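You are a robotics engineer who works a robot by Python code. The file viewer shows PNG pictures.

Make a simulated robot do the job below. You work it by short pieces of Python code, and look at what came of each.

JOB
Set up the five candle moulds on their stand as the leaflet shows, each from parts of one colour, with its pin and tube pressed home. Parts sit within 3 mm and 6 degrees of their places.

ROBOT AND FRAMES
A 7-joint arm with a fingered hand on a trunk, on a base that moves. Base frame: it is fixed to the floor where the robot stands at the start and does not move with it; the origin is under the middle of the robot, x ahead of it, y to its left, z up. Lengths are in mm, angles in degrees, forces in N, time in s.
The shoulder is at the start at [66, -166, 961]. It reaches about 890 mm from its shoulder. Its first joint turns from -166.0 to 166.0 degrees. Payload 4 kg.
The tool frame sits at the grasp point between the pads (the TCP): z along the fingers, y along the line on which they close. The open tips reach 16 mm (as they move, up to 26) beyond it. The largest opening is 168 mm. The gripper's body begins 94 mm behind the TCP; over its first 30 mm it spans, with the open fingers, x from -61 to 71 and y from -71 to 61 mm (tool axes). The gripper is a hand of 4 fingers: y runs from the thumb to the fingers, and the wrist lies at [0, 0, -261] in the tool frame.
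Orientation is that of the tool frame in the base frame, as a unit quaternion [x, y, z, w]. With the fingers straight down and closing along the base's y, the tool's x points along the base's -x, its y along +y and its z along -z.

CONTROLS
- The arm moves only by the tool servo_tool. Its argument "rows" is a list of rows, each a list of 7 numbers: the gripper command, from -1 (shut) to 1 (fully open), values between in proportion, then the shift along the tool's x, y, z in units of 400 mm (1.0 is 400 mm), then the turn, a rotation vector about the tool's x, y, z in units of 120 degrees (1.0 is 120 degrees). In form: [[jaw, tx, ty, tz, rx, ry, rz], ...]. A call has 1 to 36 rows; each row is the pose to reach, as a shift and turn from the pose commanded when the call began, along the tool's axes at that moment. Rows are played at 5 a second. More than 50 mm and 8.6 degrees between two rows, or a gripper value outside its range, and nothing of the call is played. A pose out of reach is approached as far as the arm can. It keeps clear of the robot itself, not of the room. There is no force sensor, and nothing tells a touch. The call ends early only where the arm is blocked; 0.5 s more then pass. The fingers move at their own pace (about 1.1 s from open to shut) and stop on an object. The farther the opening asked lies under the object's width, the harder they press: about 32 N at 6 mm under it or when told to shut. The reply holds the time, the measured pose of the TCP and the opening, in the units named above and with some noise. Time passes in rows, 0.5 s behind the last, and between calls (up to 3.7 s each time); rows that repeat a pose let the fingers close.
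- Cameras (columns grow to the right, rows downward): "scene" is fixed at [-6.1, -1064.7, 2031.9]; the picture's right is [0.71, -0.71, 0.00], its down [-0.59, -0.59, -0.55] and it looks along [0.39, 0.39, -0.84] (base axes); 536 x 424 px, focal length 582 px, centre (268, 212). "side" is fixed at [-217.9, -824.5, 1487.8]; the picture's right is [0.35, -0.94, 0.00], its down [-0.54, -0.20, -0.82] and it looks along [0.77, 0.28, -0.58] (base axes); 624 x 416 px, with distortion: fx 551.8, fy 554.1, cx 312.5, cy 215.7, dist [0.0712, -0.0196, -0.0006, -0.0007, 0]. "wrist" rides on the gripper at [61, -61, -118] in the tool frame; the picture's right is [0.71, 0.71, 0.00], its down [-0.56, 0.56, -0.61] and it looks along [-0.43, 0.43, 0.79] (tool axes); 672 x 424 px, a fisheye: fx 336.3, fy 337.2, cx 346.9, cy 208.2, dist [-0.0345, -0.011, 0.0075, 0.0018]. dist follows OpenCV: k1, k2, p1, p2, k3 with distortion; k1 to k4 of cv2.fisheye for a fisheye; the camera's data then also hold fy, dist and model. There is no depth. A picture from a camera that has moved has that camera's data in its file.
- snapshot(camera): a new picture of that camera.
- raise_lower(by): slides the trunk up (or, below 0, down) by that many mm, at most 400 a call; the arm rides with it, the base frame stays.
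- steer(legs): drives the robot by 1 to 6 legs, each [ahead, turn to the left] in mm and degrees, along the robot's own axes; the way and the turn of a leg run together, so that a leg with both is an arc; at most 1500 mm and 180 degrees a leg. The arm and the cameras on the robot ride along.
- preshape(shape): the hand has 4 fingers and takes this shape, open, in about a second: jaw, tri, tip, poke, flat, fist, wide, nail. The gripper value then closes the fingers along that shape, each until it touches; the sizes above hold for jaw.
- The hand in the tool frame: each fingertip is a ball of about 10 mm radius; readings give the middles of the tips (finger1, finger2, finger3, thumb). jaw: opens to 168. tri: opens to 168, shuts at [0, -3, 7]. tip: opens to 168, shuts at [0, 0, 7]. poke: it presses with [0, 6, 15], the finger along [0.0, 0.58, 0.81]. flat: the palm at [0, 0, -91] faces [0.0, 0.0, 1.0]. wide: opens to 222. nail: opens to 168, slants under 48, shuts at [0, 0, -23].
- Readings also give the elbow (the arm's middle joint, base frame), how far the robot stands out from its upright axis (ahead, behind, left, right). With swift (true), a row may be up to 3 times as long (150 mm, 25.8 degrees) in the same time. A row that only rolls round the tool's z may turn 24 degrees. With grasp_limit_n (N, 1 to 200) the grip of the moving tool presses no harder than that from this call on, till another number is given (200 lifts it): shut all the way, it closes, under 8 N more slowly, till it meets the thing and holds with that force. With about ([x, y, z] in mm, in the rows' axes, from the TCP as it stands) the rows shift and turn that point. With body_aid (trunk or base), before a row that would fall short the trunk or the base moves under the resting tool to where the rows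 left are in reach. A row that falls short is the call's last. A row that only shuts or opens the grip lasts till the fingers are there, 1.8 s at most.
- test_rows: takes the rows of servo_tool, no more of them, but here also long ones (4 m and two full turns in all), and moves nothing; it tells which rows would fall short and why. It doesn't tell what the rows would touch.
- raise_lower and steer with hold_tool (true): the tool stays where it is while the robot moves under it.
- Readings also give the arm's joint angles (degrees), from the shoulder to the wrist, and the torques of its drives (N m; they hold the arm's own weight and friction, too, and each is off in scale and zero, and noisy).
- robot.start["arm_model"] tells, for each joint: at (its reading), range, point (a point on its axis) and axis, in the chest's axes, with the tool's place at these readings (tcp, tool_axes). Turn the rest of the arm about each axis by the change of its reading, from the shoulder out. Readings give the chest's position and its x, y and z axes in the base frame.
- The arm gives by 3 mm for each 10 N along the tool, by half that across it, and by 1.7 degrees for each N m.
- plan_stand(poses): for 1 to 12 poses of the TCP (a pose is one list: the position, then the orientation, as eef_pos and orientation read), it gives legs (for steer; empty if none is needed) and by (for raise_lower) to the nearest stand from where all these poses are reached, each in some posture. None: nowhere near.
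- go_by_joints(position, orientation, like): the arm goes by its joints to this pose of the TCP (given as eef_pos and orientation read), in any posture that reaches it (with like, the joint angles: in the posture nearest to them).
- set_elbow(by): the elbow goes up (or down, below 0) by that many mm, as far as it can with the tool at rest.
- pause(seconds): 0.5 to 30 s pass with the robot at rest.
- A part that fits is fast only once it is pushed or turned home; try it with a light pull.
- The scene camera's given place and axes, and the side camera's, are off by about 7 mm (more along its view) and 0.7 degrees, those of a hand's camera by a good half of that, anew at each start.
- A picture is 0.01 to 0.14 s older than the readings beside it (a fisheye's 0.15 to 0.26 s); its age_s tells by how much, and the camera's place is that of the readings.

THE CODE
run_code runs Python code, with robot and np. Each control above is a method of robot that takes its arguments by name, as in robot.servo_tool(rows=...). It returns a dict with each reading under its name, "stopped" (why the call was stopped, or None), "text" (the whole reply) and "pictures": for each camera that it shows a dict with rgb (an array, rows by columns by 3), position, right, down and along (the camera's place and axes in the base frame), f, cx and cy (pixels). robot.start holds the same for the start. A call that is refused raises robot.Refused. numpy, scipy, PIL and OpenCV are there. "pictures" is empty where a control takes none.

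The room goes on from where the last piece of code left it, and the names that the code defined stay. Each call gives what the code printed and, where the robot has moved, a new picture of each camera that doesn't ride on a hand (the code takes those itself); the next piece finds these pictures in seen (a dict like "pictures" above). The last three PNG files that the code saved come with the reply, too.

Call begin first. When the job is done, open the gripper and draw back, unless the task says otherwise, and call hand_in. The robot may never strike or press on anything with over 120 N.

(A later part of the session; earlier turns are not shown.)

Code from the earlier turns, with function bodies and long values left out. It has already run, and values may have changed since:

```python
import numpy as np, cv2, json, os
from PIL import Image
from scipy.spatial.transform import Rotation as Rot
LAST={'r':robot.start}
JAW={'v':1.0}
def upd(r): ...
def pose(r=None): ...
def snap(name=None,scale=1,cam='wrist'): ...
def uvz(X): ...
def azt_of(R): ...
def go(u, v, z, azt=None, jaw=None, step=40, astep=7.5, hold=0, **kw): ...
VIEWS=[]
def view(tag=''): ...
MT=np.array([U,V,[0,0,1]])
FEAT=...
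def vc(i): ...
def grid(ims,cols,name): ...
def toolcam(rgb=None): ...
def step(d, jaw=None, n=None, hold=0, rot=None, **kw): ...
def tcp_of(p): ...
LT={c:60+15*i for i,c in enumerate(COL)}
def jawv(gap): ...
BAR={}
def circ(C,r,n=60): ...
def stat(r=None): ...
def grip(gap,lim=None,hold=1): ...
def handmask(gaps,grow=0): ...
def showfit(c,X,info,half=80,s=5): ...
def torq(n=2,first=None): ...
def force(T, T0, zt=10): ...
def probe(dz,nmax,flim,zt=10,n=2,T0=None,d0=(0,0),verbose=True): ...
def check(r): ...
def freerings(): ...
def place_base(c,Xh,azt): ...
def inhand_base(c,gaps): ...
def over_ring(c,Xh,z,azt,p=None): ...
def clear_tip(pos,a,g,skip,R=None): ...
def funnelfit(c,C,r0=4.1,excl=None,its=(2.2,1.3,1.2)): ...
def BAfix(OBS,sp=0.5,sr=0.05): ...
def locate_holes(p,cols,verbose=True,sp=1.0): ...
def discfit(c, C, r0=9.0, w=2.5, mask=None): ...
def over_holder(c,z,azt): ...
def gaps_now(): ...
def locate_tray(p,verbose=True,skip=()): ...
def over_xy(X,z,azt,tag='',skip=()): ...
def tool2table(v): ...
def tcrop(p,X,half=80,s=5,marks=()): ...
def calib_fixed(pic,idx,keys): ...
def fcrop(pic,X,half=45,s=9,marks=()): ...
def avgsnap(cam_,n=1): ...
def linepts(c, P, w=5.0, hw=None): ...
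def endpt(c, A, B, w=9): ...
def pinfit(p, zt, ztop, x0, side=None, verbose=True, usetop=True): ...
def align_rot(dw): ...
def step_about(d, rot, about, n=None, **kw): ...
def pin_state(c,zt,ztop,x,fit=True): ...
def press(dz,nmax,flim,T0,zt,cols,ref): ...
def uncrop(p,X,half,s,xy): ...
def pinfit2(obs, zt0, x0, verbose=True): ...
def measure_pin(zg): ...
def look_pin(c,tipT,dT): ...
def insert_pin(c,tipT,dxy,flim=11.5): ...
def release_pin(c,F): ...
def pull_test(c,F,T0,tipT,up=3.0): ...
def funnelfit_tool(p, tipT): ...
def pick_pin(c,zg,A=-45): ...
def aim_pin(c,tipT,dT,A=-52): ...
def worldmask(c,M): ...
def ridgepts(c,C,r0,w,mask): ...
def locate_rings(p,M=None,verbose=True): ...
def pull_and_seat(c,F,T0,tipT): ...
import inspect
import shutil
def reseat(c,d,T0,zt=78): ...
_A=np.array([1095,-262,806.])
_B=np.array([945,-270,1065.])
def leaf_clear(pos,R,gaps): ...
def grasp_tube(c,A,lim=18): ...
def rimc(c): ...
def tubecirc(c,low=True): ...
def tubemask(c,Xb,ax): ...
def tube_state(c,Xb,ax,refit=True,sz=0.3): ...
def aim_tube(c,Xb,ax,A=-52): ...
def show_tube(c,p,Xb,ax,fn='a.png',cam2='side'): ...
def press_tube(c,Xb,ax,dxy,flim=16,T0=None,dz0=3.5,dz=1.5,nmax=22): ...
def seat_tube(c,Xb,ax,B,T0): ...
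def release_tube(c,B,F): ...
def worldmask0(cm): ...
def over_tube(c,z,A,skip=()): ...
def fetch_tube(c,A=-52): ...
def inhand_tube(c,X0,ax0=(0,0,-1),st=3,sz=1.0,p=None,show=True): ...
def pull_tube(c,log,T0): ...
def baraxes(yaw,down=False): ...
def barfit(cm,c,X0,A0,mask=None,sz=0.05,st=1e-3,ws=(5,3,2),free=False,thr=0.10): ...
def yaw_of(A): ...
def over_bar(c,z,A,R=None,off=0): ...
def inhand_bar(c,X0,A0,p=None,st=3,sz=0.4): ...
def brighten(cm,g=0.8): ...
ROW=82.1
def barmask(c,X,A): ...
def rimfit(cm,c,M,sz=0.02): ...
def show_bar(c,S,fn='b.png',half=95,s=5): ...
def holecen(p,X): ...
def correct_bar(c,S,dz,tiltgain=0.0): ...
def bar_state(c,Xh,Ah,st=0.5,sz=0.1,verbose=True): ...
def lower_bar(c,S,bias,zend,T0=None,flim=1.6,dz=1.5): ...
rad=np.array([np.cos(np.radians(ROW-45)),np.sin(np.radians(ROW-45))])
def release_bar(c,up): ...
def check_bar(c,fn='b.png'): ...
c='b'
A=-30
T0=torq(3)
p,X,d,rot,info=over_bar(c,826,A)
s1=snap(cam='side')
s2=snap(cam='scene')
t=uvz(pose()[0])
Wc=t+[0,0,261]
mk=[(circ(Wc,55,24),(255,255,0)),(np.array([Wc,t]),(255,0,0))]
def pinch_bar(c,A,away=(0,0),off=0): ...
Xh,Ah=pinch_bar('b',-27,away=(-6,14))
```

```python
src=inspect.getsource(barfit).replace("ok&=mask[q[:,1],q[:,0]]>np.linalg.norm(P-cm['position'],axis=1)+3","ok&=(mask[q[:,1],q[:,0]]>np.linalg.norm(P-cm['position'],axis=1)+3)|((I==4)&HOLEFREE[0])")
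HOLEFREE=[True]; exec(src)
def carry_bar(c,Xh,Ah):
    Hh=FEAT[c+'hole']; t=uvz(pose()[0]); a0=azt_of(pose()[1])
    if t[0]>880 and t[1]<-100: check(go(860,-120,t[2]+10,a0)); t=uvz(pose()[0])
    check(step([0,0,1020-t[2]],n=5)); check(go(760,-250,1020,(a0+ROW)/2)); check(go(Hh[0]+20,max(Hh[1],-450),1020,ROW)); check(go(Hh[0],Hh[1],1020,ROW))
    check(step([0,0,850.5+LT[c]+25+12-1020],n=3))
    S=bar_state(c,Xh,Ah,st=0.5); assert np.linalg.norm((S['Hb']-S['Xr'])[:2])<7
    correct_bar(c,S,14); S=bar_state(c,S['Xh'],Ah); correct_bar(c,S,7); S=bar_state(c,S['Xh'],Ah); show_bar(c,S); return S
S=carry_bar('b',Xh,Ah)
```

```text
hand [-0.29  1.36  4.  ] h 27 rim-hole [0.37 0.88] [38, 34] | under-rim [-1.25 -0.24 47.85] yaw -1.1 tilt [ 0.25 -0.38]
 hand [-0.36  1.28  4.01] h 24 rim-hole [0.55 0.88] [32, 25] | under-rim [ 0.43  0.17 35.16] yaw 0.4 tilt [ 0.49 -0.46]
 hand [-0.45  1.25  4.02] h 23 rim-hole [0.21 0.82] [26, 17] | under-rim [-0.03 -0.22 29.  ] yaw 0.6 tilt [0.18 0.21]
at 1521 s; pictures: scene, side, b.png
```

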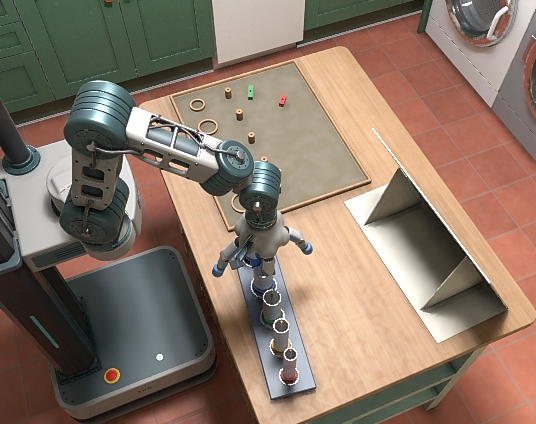

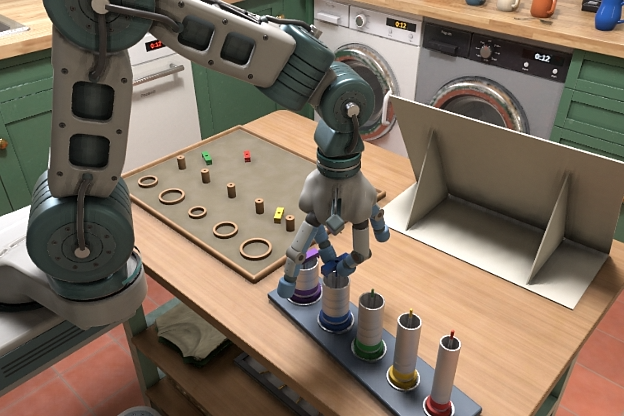

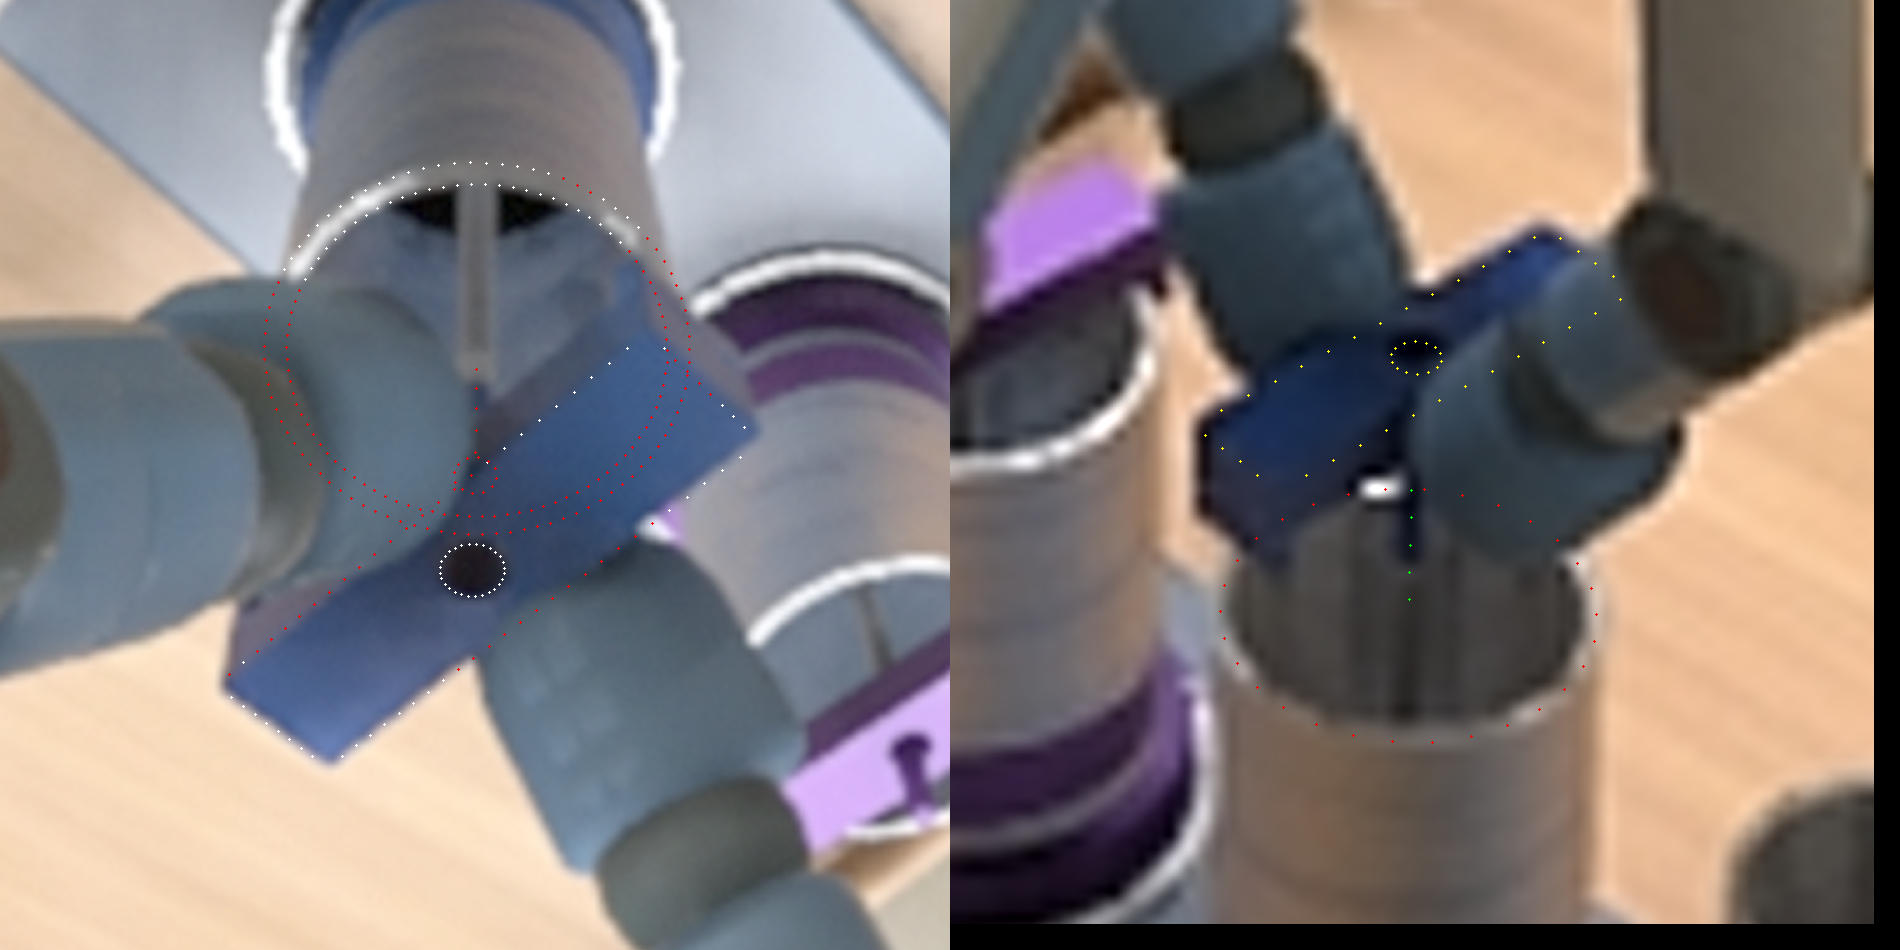

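```python
S,T0,F=lower_bar('b',S,-0.5*rad,-1.5); show_bar('b',S); stat()
```

```text
hand [-0.47  1.36  4.03] h 26 rim-hole [0.49 0.69] [24, 13] | under-rim [-0.08 -0.12 26.96] yaw 0.4 tilt [0.45 0.19]
      F [-0.15  0.09  0.46]
 hand [-0.39  1.31  4.04] h 23 rim-hole [0.24 0.82] [22, 12] | under-rim [ 0.04 -0.29 23.53] yaw 0.6 tilt [0.43 0.28]
      F [-0.02 -0.    0.4 ]
 hand [-0.4   1.33  4.04] h 26 rim-hole [0.34 0.69] [20, 16] | under-rim [-0.43 -0.29 22.05] yaw 0.4 tilt [0.5  0.24]
      F [ 0.07 -0.02 -0.27]
 hand [-0.33  1.38  4.05] h 28 rim-hole [0.3 0.7] [16, 15] | under-rim [-0.5  -0.36 20.81] yaw 0.4 tilt [0.56 0.26]
      F [-0.03  0.07  0.23]
 hand [-0.26  1.34  4.05] h 27 rim-hole [0.25 0.85] [12, 15] | under-rim [-0.64 -0.61 18.87] yaw 0.3 tilt [0.57 0.27]
      F [-0.11  0.02  0.15]
 hand [-0.49  0.76  4.05] h 24 rim-hole [-0.02  0.75] [13, 12] | under-rim [-1.   -0.76 17.93] yaw 1.5 tilt [0.35 0.38]
      F [0.31 0.07 0.1 ]
 hand [-0.39  0.77  4.05] h 27 rim-hole [-0.09  0.73] [10, 12] | under-rim [-0.87 -0.83 16.35] yaw 1.1 tilt [0.22 0.4 ]
      F [0.15 0.2  0.5 ]
 hand [-0.37  0.83  4.06] h 28 rim-hole [0.11 0.34] [10, 6] | under-rim [-0.89 -0.52 14.46] yaw 0.7 tilt [0.27 0.42]
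      F [0.12 0.31 0.43]
 hand [-0.34  0.82  4.06] h 18 rim-hole [ 0.54 -0.32] [9, 10] | under-rim [-1.18 -0.1  12.95] yaw 0.7 tilt [0.47 0.39]
      F [0.1  0.34 0.59]
 hand [-0.32  0.85  4.06] h 19 rim-hole [0.19 0.31] [8, 6] | under-rim [-0.79 -0.58 11.25] yaw 0.5 tilt [0.66 0.4 ]
      F [0.03 0.29 1.04]
 hand [-0.25  0.78  4.06] h 20 rim-hole [-0.65  0.3 ] [4, 11] | under-rim [-0.09 -0.64  9.99] yaw 0.4 tilt [0.71 0.35]
      F [0.06 0.3  0.06]
 hand [-0.33  0.78  4.06] h 24 rim-hole [-1.15  0.14] [3, 10] | under-rim [-0.62 -0.31  8.63] yaw 0.3 tilt [0.57 0.32]
      F [0.15 0.1  0.07]
 hand [-0.36  1.07  4.06] h 16 rim-hole [-0.54  0.39] [5, 7] | under-rim [-0.73 -0.28  6.98] yaw 0.6 tilt [0.49 0.41]
      F [0.19 0.13 0.46]
 hand [-0.23  1.07  4.06] h 14 rim-hole [-0.82  0.35] [0, 10] | under-rim [-0.25 -0.23  5.93] yaw 0.5 tilt [0.44 0.43]
      F [0.53 0.34 0.04]
 hand [-0.2   1.02  4.06] h 15 rim-hole [-1.33 -0.35] [8, 4] | under-rim [0.57 0.31 3.76] yaw 0.3 tilt [0.5 0.4]
      F [0.15 0.05 0.31]
 hand [-0.29  1.08  4.06] h 16 rim-hole [-0.68  0.35] [2, 9] | under-rim [-0.08 -0.37  2.92] yaw 0.4 tilt [0.56 0.39]
      F [0.11 0.18 0.38]
 hand [-0.59  1.34  4.07] h 18 rim-hole [-0.65  0.03] [3, 8] | under-rim [0.18 0.11 1.53] yaw 0.7 tilt [0.79 0.45]
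      F [0.18 0.42 1.88]
  z 917.3 gap 10.8 tips [[96.0, -0.6, 4.9], [0.5, 15.2, 6.1], [-96.7, -0.1, 5.7], [0.4, -13.7, 6.0]] tq [-9.61, -5.63, 0.18, 0.06]
at 1540 s; pictures: scene, side, b.png
```

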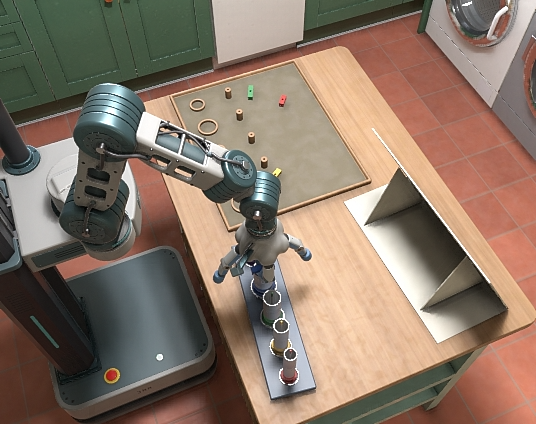

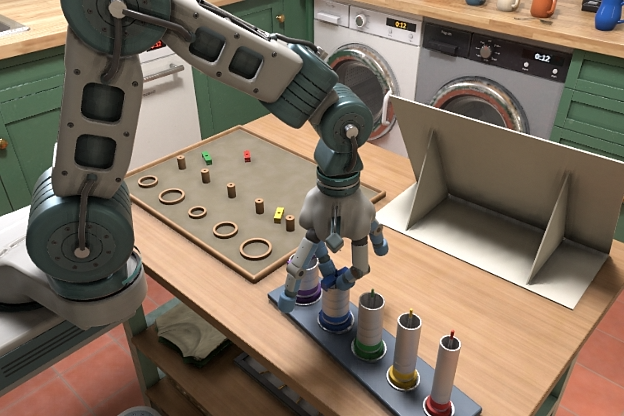

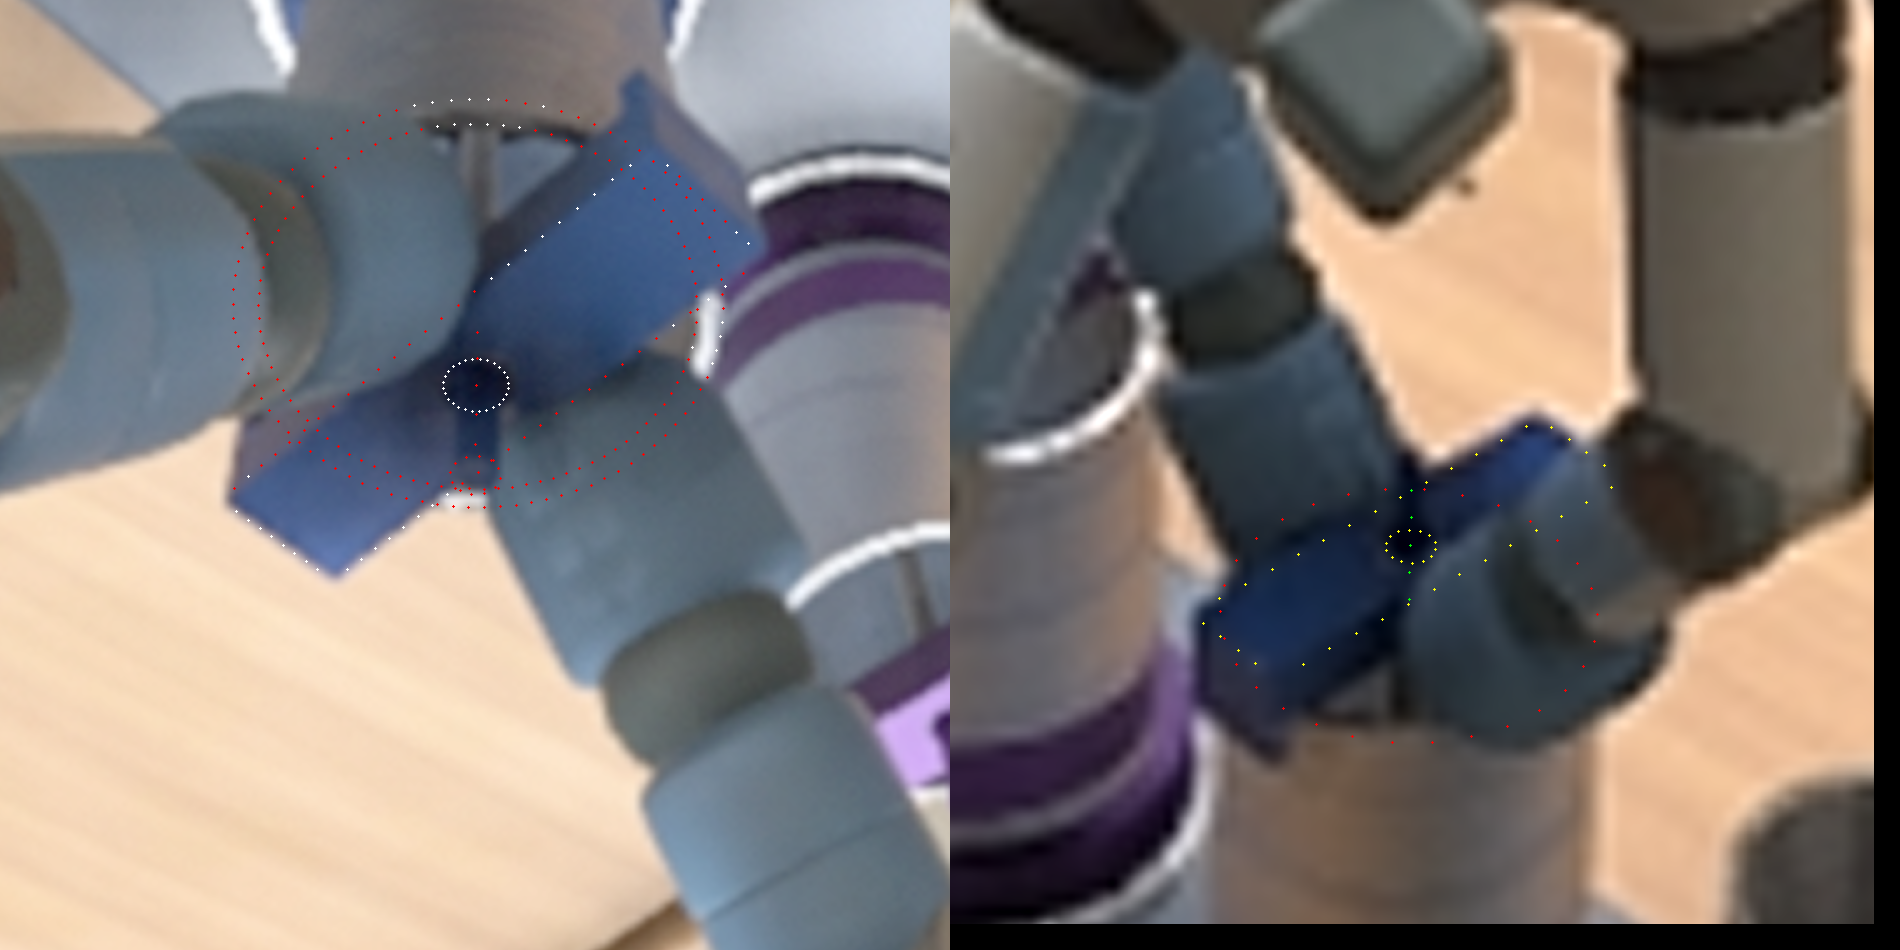

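```python
X,A=release_bar('b',1.6); shutil.copy('b.png','c.png')
c='g'; X=FEAT['gbar']; t=uvz(pose()[0]); check(step([0,0,1010-t[2]],n=3,jaw=jawv(26))); check(go(760,-200,1010,28)); check(go(X[0],X[1],940,-25)); check(step([0,0,-78],n=4))
for z in (838,826):
    p,X,d,rot,info=over_bar(c,z,-25); assert np.hypot(*d[:2])<4; check(step(d,rot=rot,n=3))
Xh,Ah=pinch_bar('g',-25)
```

```text
z 916.9 gap 9.8 tips [[103.7, 0.9, 0.9], [-0.4, 15.5, 7.4], [-103.5, 0.2, 1.1], [-0.2, -14.1, 7.5]] tq [-10.21, -6.05, 0.21, 0.1] 
  z 919.5 gap 19.8 tips [[105.4, 0.8, 1.8], [0.2, 18.5, 5.7], [-104.3, 0.5, 2.9], [-0.3, -16.8, 6.2]] tq [-9.47, -5.3, 0.31, 0.08] 
[0.38 0.76 2.45]
  z 923.0 gap 25.2 tips [[124.3, -0.1, -13.0], [0.1, 21.9, 7.9], [-123.8, 0.2, -13.1], [0.1, -22.1, 6.0]] tq [-10.02, -6.19, 0.15, 0.05] 
  locate {'1': 24, '2': 48, '3': 25, '4': 0, '5': 0} mad 0.13 dp [ 0.53 -0.12 -0.2 ]
bar [ -0.3    0.76 911.49] yaw err 0.8 [(22, 24, 0.18), (10, 11, 0.2), (0, 0, None), (4, 7, 0.6), (16, 28, -0.25)]
  tray ['rhol'] dp [ 0.15  0.11 -0.09] max res px 0.0
 bar at [828.62 173.82 819.53] yaw 65.5 [(10, 12, -0.38), (20, 20, -0.0), (7, 8, -0.51), (0, 0, None), (20, 28, -0.07)] tcp [831.15 174.37 861.5 ] need [ -2.53  -0.55 -23.5 ] rot [0.04 0.11 0.59]
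  nothing seen
 bar at [828.73 173.01 819.53] yaw 65.6 [(7, 12, -0.4), (26, 26, 0.02), (4, 6, -0.01), (8, 8, 0.02), (25, 28, -0.06)] tcp [828.53 172.76 838.89] need [  0.19   0.25 -12.89] rot [0.15 0.11 0.21]
  nothing seen
 bar at [828.92 171.89 819.54] yaw 65.5 [(18, 26, -0.42), (25, 26, -0.19), (2, 7, -1.22), (6, 8, -0.55), (27, 28, -0.1)] tcp [828.34 173.03 827.37] need [ 0.58 -1.14 -1.37] rot [0.15 0.08 0.13]
down 3.2 [ 0.18 -0.29  1.63]
  nothing seen
 bar at [828.83 173.17 819.53] yaw 65.5 [(23, 26, -0.11), (25, 26, -0.11), (1, 6, -1.27), (8, 8, 0.04), (24, 28, -0.02)] tcp [829.51 172.83 823.63] need [-0.68  0.34  0.37] rot [0.11 0.09 0.17]
[ 0.03 -0.77  4.09]
  z 824.3 gap 19.4 tips [[123.0, 0.1, -12.2], [-0.6, 18.0, 6.0], [-123.8, 0.2, -13.1], [-0.6, -18.8, 6.0]] tq [-16.24, -5.87, 0.19, 0.03] 
  z 857.2 gap 10.4 tips [[97.9, -0.3, 4.8], [0.2, 15.6, 6.1], [-98.0, 0.1, 5.3], [0.1, -13.7, 5.9]] tq [-15.72, -6.21, 0.02, 0.1] 
 in hand [0.03 0.95 4.  ] yaw -1.2 normal [-0.23  0.29] [(11, 12, 0.06), (6, 12, 0.73), (0, 0, None), (8, 8, 0.06), (27, 28, 0.01)]
at 1569 s; pictures: scene, side, c.png, b.png
```

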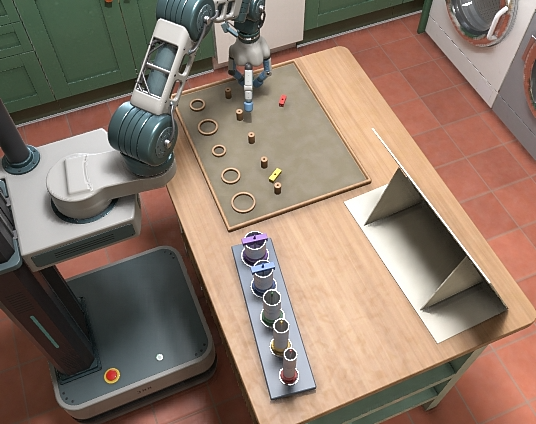

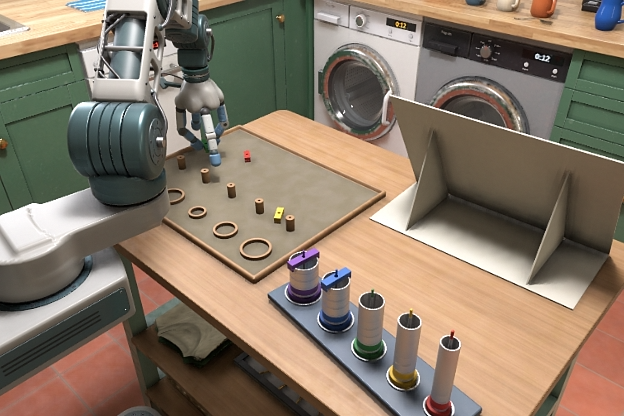

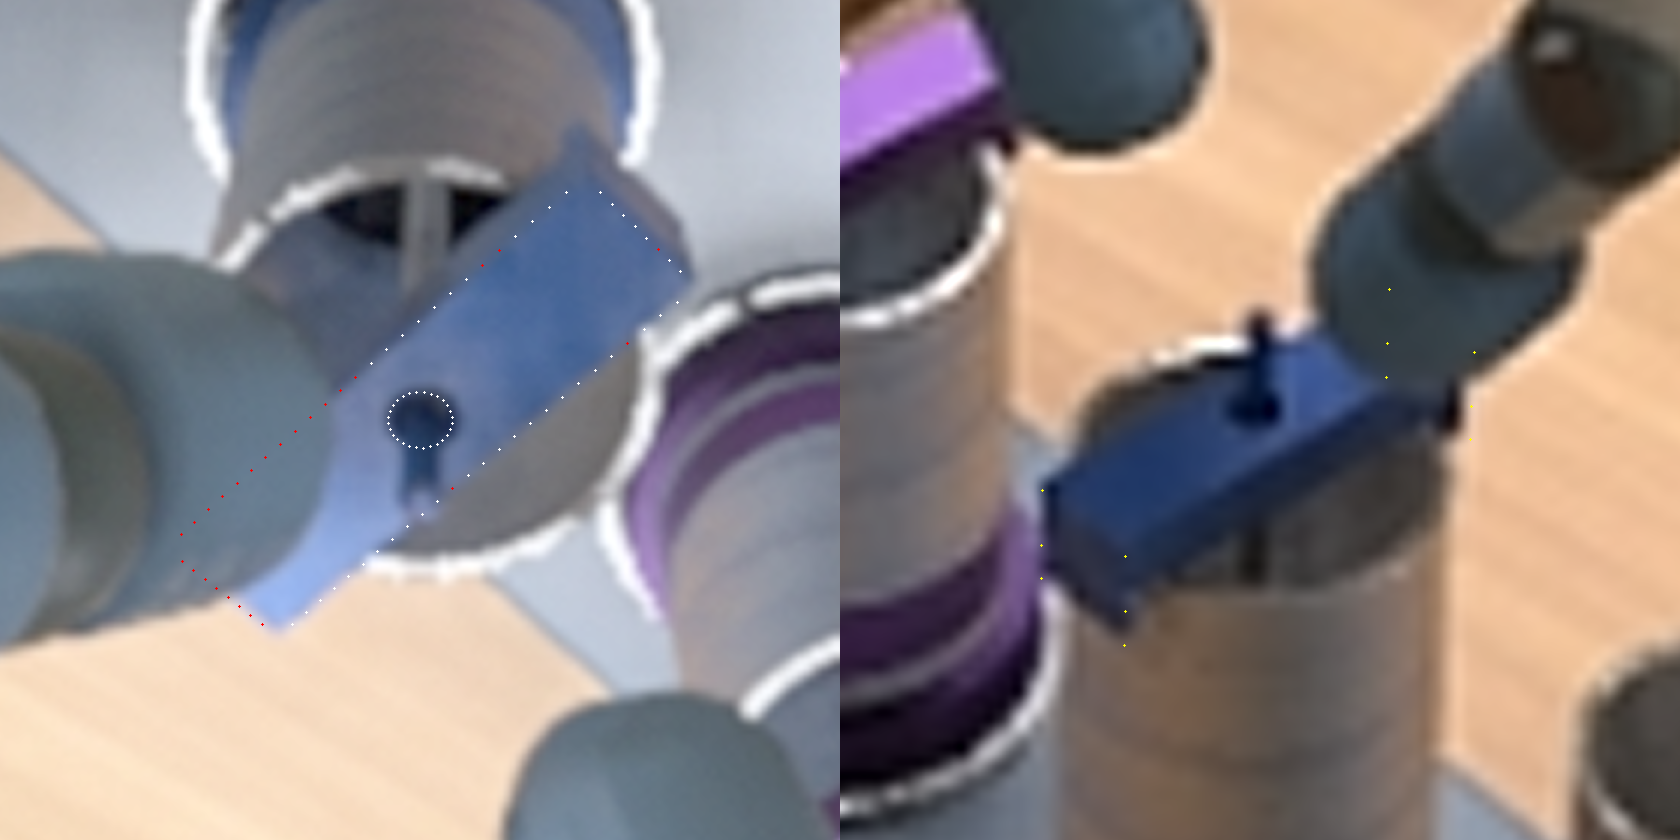

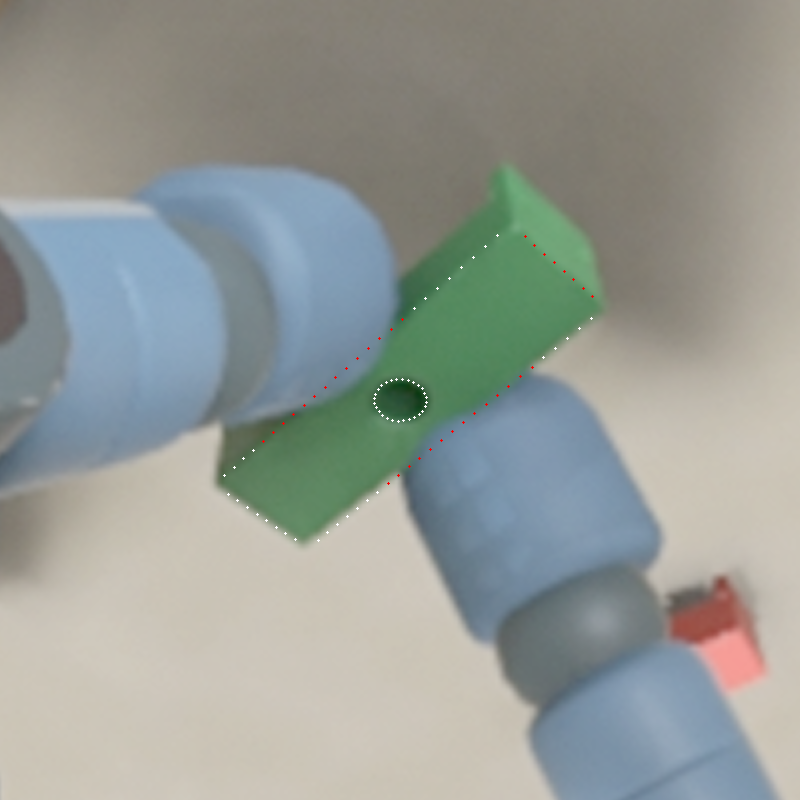

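```python
S=carry_bar('g',Xh,Ah)
```

```text
hand [-0.04  0.93  4.01] h 28 rim-hole [0.47 0.68] [42, 30] | under-rim [ 0.17 -0.98 47.7 ] yaw 0.3 tilt [0.03 0.34]
 hand [-0.06  0.99  4.02] h 28 rim-hole [0.35 0.53] [28, 21] | under-rim [-0.53  0.64 35.7 ] yaw -0.1 tilt [0.44 0.1 ]
 hand [-0.02  1.07  4.03] h 28 rim-hole [0.29 0.36] [24, 11] | under-rim [ 0.84  0.91 29.02] yaw -0.6 tilt [0.46 0.07]
at 1580 s; pictures: scene, side, b.png
```

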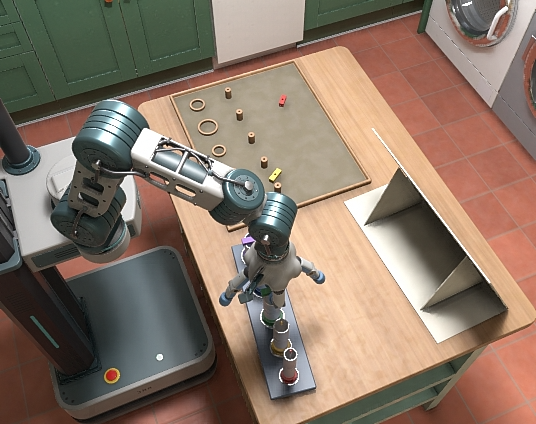

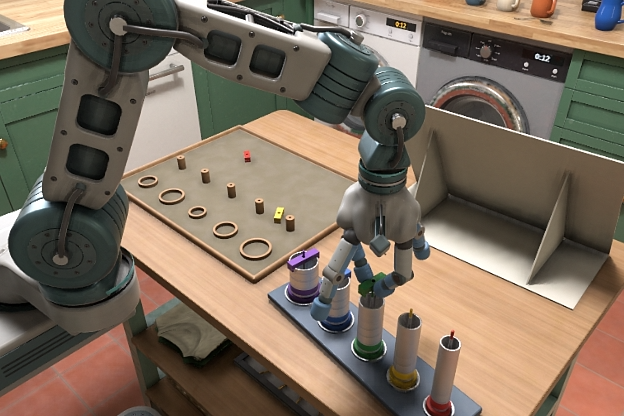

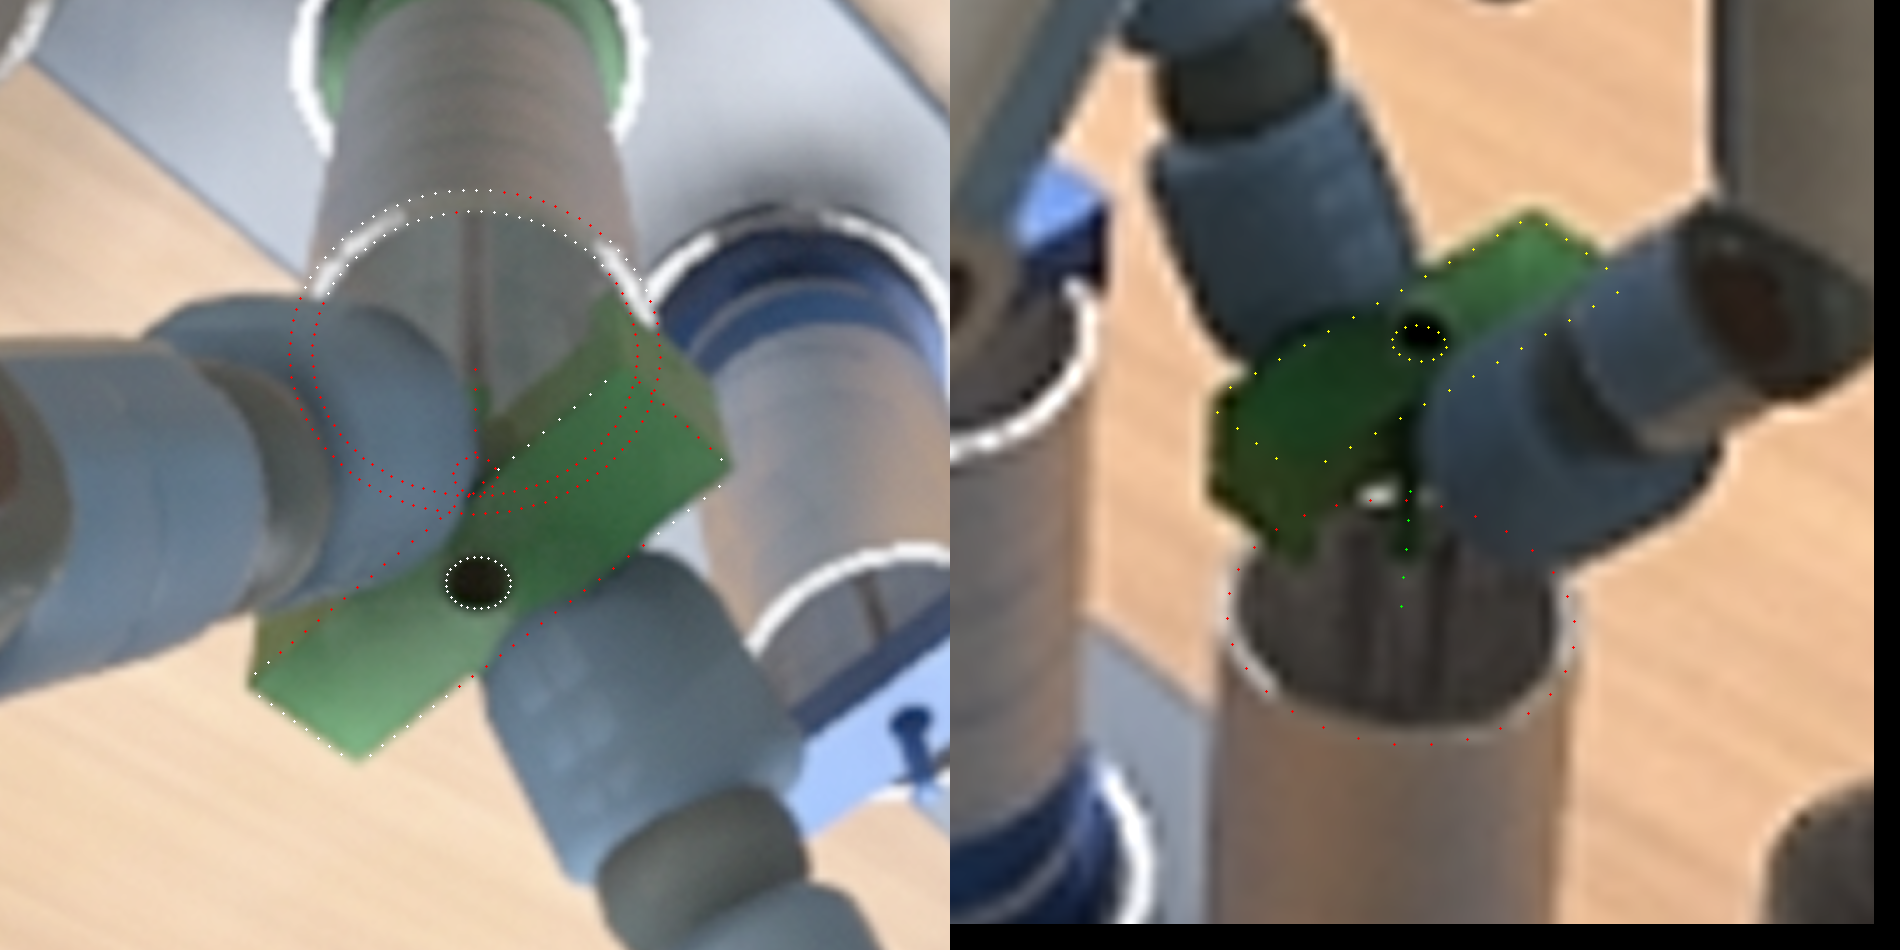

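```python
S,T0,F=lower_bar('g',S,-0.2*rad,-1.5); show_bar('g',S); stat()
```

```text
hand [-0.37  0.77  4.03] h 28 rim-hole [0.2  0.71] [13, 14] | under-rim [ 0.11 -0.62 25.96] yaw -0.6 tilt [0.47 0.16]
      F [-0.02 -0.09  0.04]
 hand [-0.37  0.77  4.04] h 28 rim-hole [-1.41  1.21] [10, 10] | under-rim [ 1.58 -1.22 24.36] yaw -0.6 tilt [0.43 0.23]
      F [0.02 0.08 0.42]
 hand [-0.38  0.81  4.04] h 28 rim-hole [-1.4   1.28] [10, 6] | under-rim [ 0.09  0.2  24.33] yaw -0.9 tilt [0.43 0.22]
      F [-0.03 -0.16 -0.14]
 hand [-0.37  0.8   4.04] h 27 rim-hole [-1.64  1.05] [15, 10] | under-rim [ 0.34  0.39 23.  ] yaw -0.5 tilt [0.47 0.29]
      F [0.04 0.17 0.5 ]
 hand [-0.37  1.06  4.04] h 28 rim-hole [-1.84  1.42] [6, 8] | under-rim [ 0.18 -0.79 22.95] yaw -0.7 tilt [0.44 0.34]
      F [ 0.16 -0.    0.11]
 hand [-0.58  1.21  4.04] h 26 rim-hole [-2.05  1.05] [13, 4] | under-rim [ 0.51 -0.29 22.1 ] yaw 0.1 tilt [0.21 0.43]
      F [ 0.01 -0.02  0.47]
 hand [-0.64  1.24  4.04] h 22 rim-hole [-1.75  1.59] [13, 8] | under-rim [-0.08  0.31 21.94] yaw 0.8 tilt [0.09 0.51]
      F [ 0.16 -0.21  0.9 ]
 hand [-0.38  1.77  4.04] h 19 rim-hole [-1.59  1.02] [10, 2] | under-rim [-0.91  0.49 20.6 ] yaw 7.0 tilt [0.04 0.58]
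      F [-0.15  0.05  2.11]
  z 950.0 gap 11.5 tips [[96.8, -0.4, 6.3], [-0.2, 13.2, 5.2], [-98.0, 0.1, 5.3], [-0.7, -14.2, 6.1]] tq [-10.82, -6.16, 0.11, 0.01]
at 1590 s; pictures: scene, side, b.png
```

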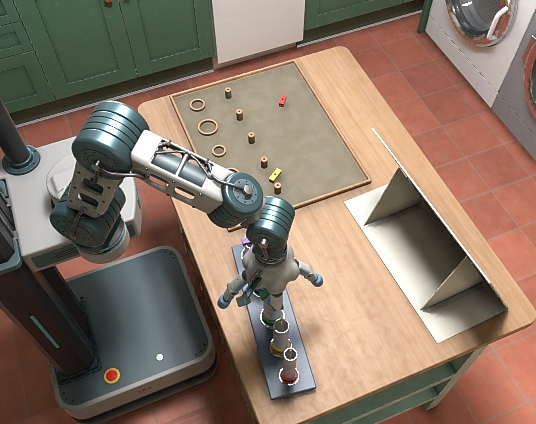

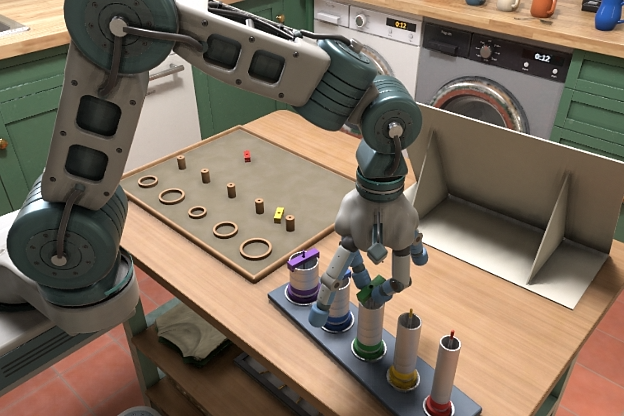

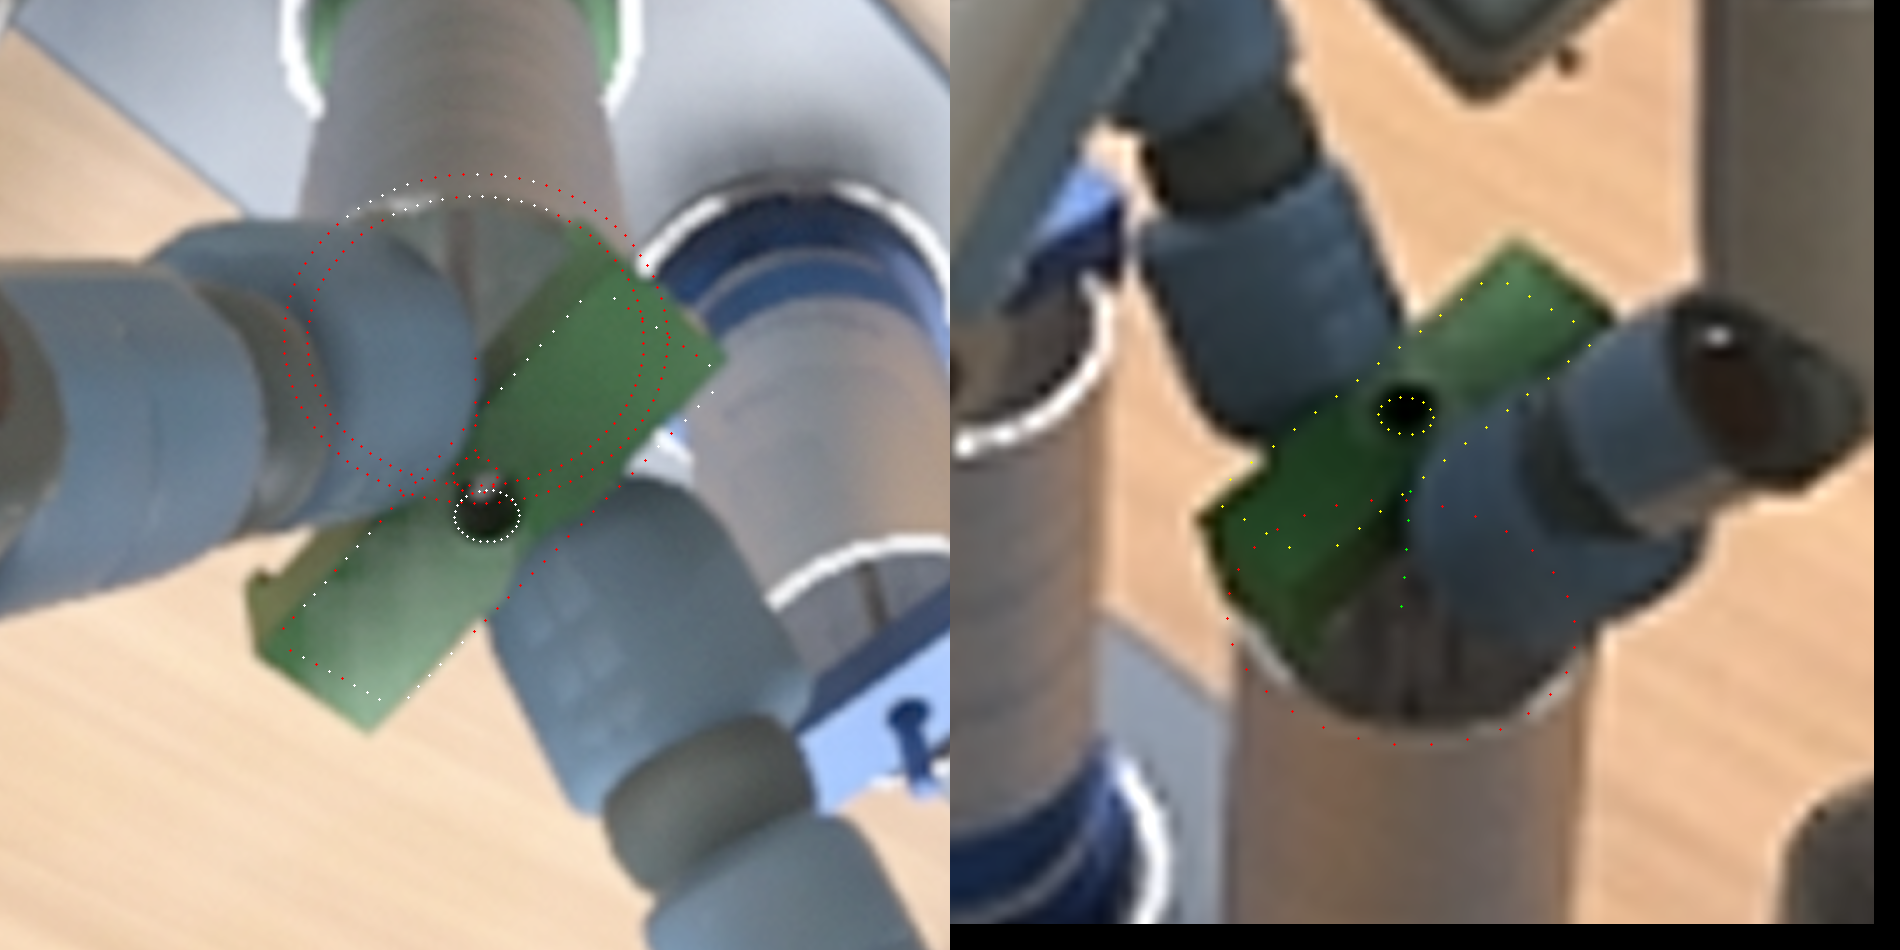

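```python
check(step([0,0,3],n=2)); check(step([0,0,22],n=4)); stat()
p=view('g after'); tc=toolcam(p['rgb'])
best=[]
for pitch in (-20,-12,0,12,20):
    A0=Ah@Rot.from_rotvec([0,np.radians(pitch),0]).as_matrix()
    Xn,An,ib=barfit(tc,'g',[0,1,4],A0,handmask(gaps_now(),0),sz=1,st=8,ws=(8,6,4,3,2)); print(pitch,Xn,np.degrees(An[:2,2]),'yaw %.1f'%yaw_of(An),ib['n']); best.append((sum(x[0] for x in ib['n']),Xn,An,ib))
_,Xn,An,ib=max(best,key=lambda x:x[0]); M=barmask('g',Xn,An); locate_rings(p,M); Xr,_,ir=rimfit(vc(p),'g',M); print(Xr-FEAT['ghole'],ir['n'])
s1=snap(cam='side')
grid([showfit(tc,[0,0,20],ib,110,4),fcrop(s1,Xr,55,8,[(circ(Xr,18,30),(255,0,0))])],2,'b.png')
```

```text
z 974.6 gap 11.5 tips [[96.8, -0.4, 6.3], [-0.2, 13.2, 5.2], [-98.0, 0.1, 5.3], [-0.7, -14.2, 6.1]] tq [-11.11, -6.77, -0.02, 0.1] 
-20 [0.22 1.09 4.05] [-20.9   -2.78] yaw -8.2 [(5, 5, 0.33), (1, 10, -1.26), (0, 0, None), (3, 6, 0.42), (18, 24, -0.14)]
-12 [-0.65  1.4   4.26] [-0.27  4.53] yaw -0.9 [(5, 13, 0.77), (12, 12, 0.14), (2, 3, 0.35), (7, 8, -0.14), (22, 28, -0.15)]
0 [-0.69  1.46  4.39] [0.22 4.44] yaw -0.6 [(7, 11, 0.64), (12, 12, 0.15), (2, 3, 0.62), (8, 8, -0.03), (23, 28, -0.15)]
12 [-0.71  1.5   4.5 ] [0.51 4.29] yaw -0.4 [(6, 11, 0.68), (12, 12, 0.15), (1, 3, 0.79), (7, 8, 0.09), (23, 28, -0.15)]
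20 [-0.72  1.51  4.57] [0.75 3.95] yaw -0.2 [(5, 10, 0.71), (12, 12, 0.13), (1, 3, 0.94), (7, 8, 0.15), (23, 28, -0.15)]
  locate {'1': 22, '2': 24, '3': 27, '4': 28, '5': 19} mad 0.18 dp [-0.39  0.66  0.62]
[ 0.46  0.67 81.81] [(32, 33, -0.28), (23, 30, 0.45)]
at 1592 s; pictures: scene, side, b.png
```

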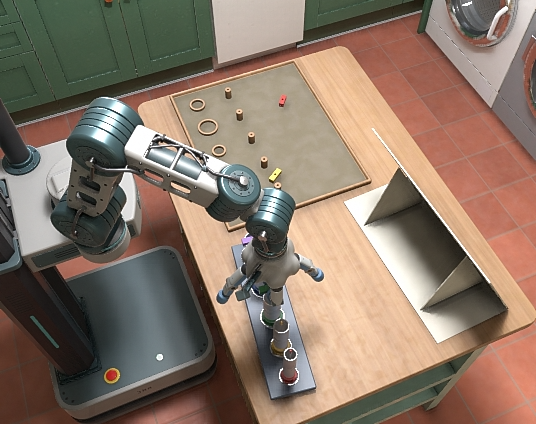

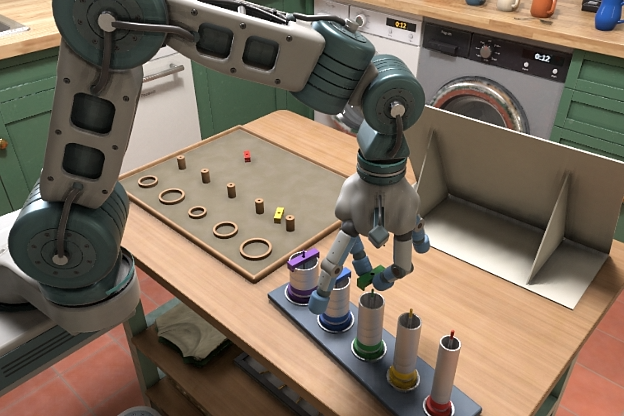

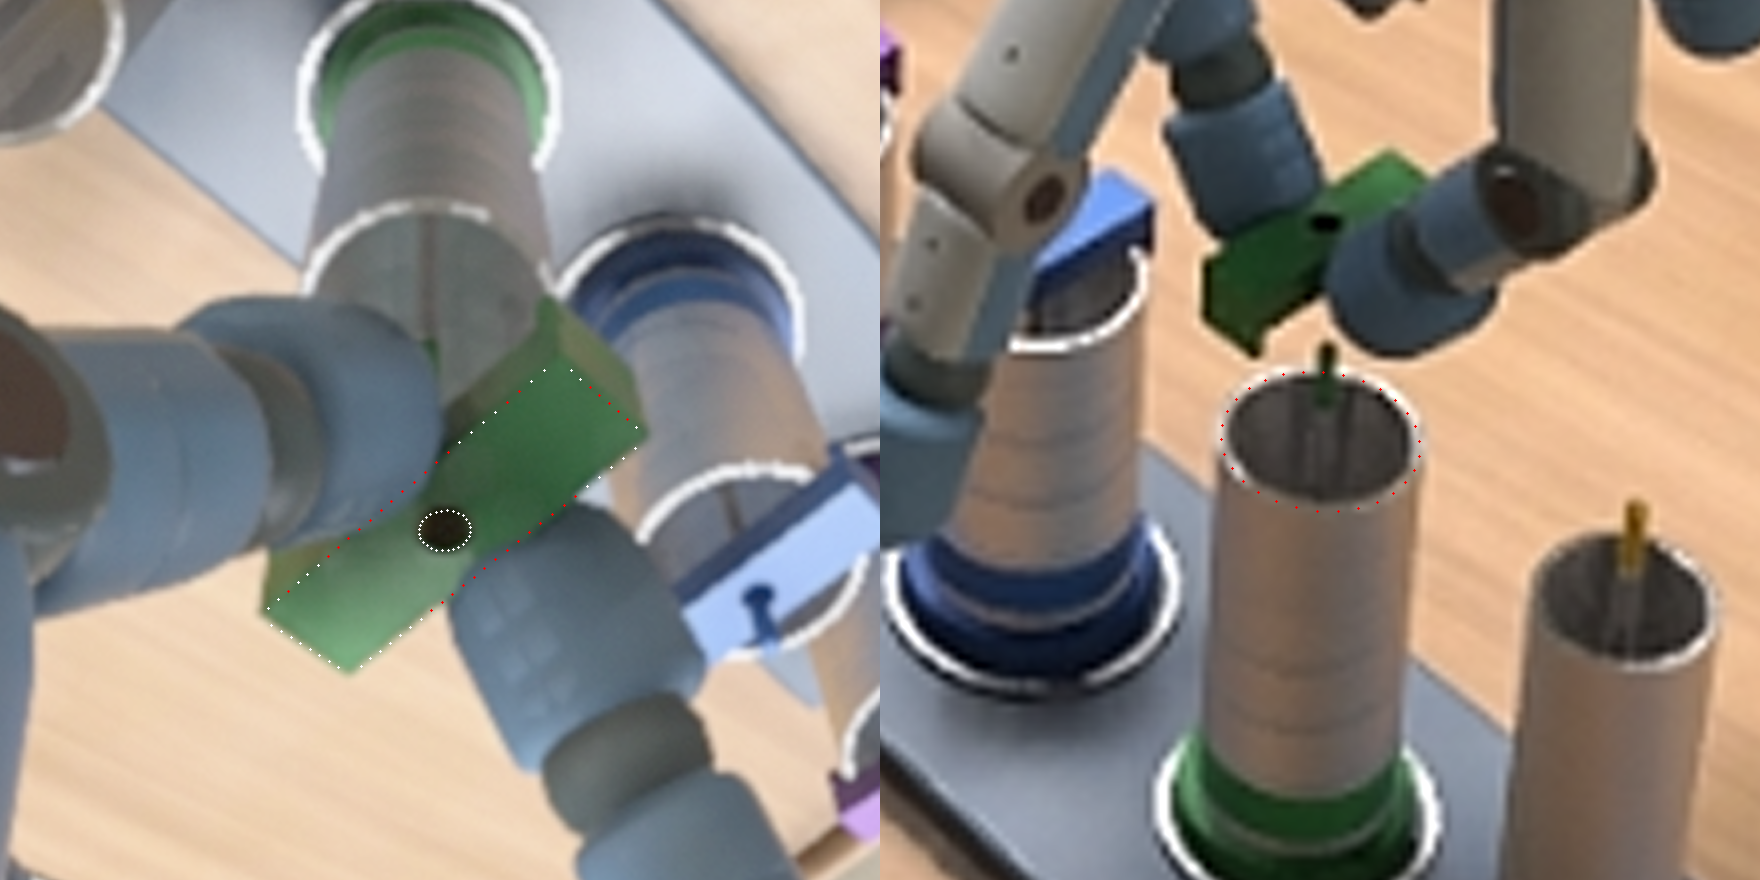

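```python
p_old=[v for v in VIEWS if v['tag']=='bar@g'][0]
a=tcrop(p_old,[0,0,6],70,6); b=tcrop(p,[0,0,6],70,6)
grid([a,b,np.clip(abs(a.astype(int)-b)*3,0,255).astype(np.uint8)],3,'a.png')
for v in (p_old,p):
    Xn,An,ib=barfit(toolcam(v['rgb']),'g',[0,1,4],Ah,handmask(gaps_now(),0),sz=0.1,st=3,ws=(6,4,3,2)); print(Xn,np.degrees(An[:2,2]),'yaw %.1f'%yaw_of(An),ib['n'])
```

```text
[-0.08  1.03  4.01] [-0.9  2.5] yaw -0.6 [(1, 10, 1.36), (12, 12, 0.19), (0, 2, 1.28), (8, 8, 0.03), (28, 28, -0.01)]
[-0.42  1.16  4.01] [0.13 2.23] yaw -0.3 [(3, 11, 0.84), (12, 12, 0.3), (1, 3, 1.17), (8, 8, -0.02), (27, 28, -0.17)]
at 1592 s; pictures: none, as the robot has not moved
```

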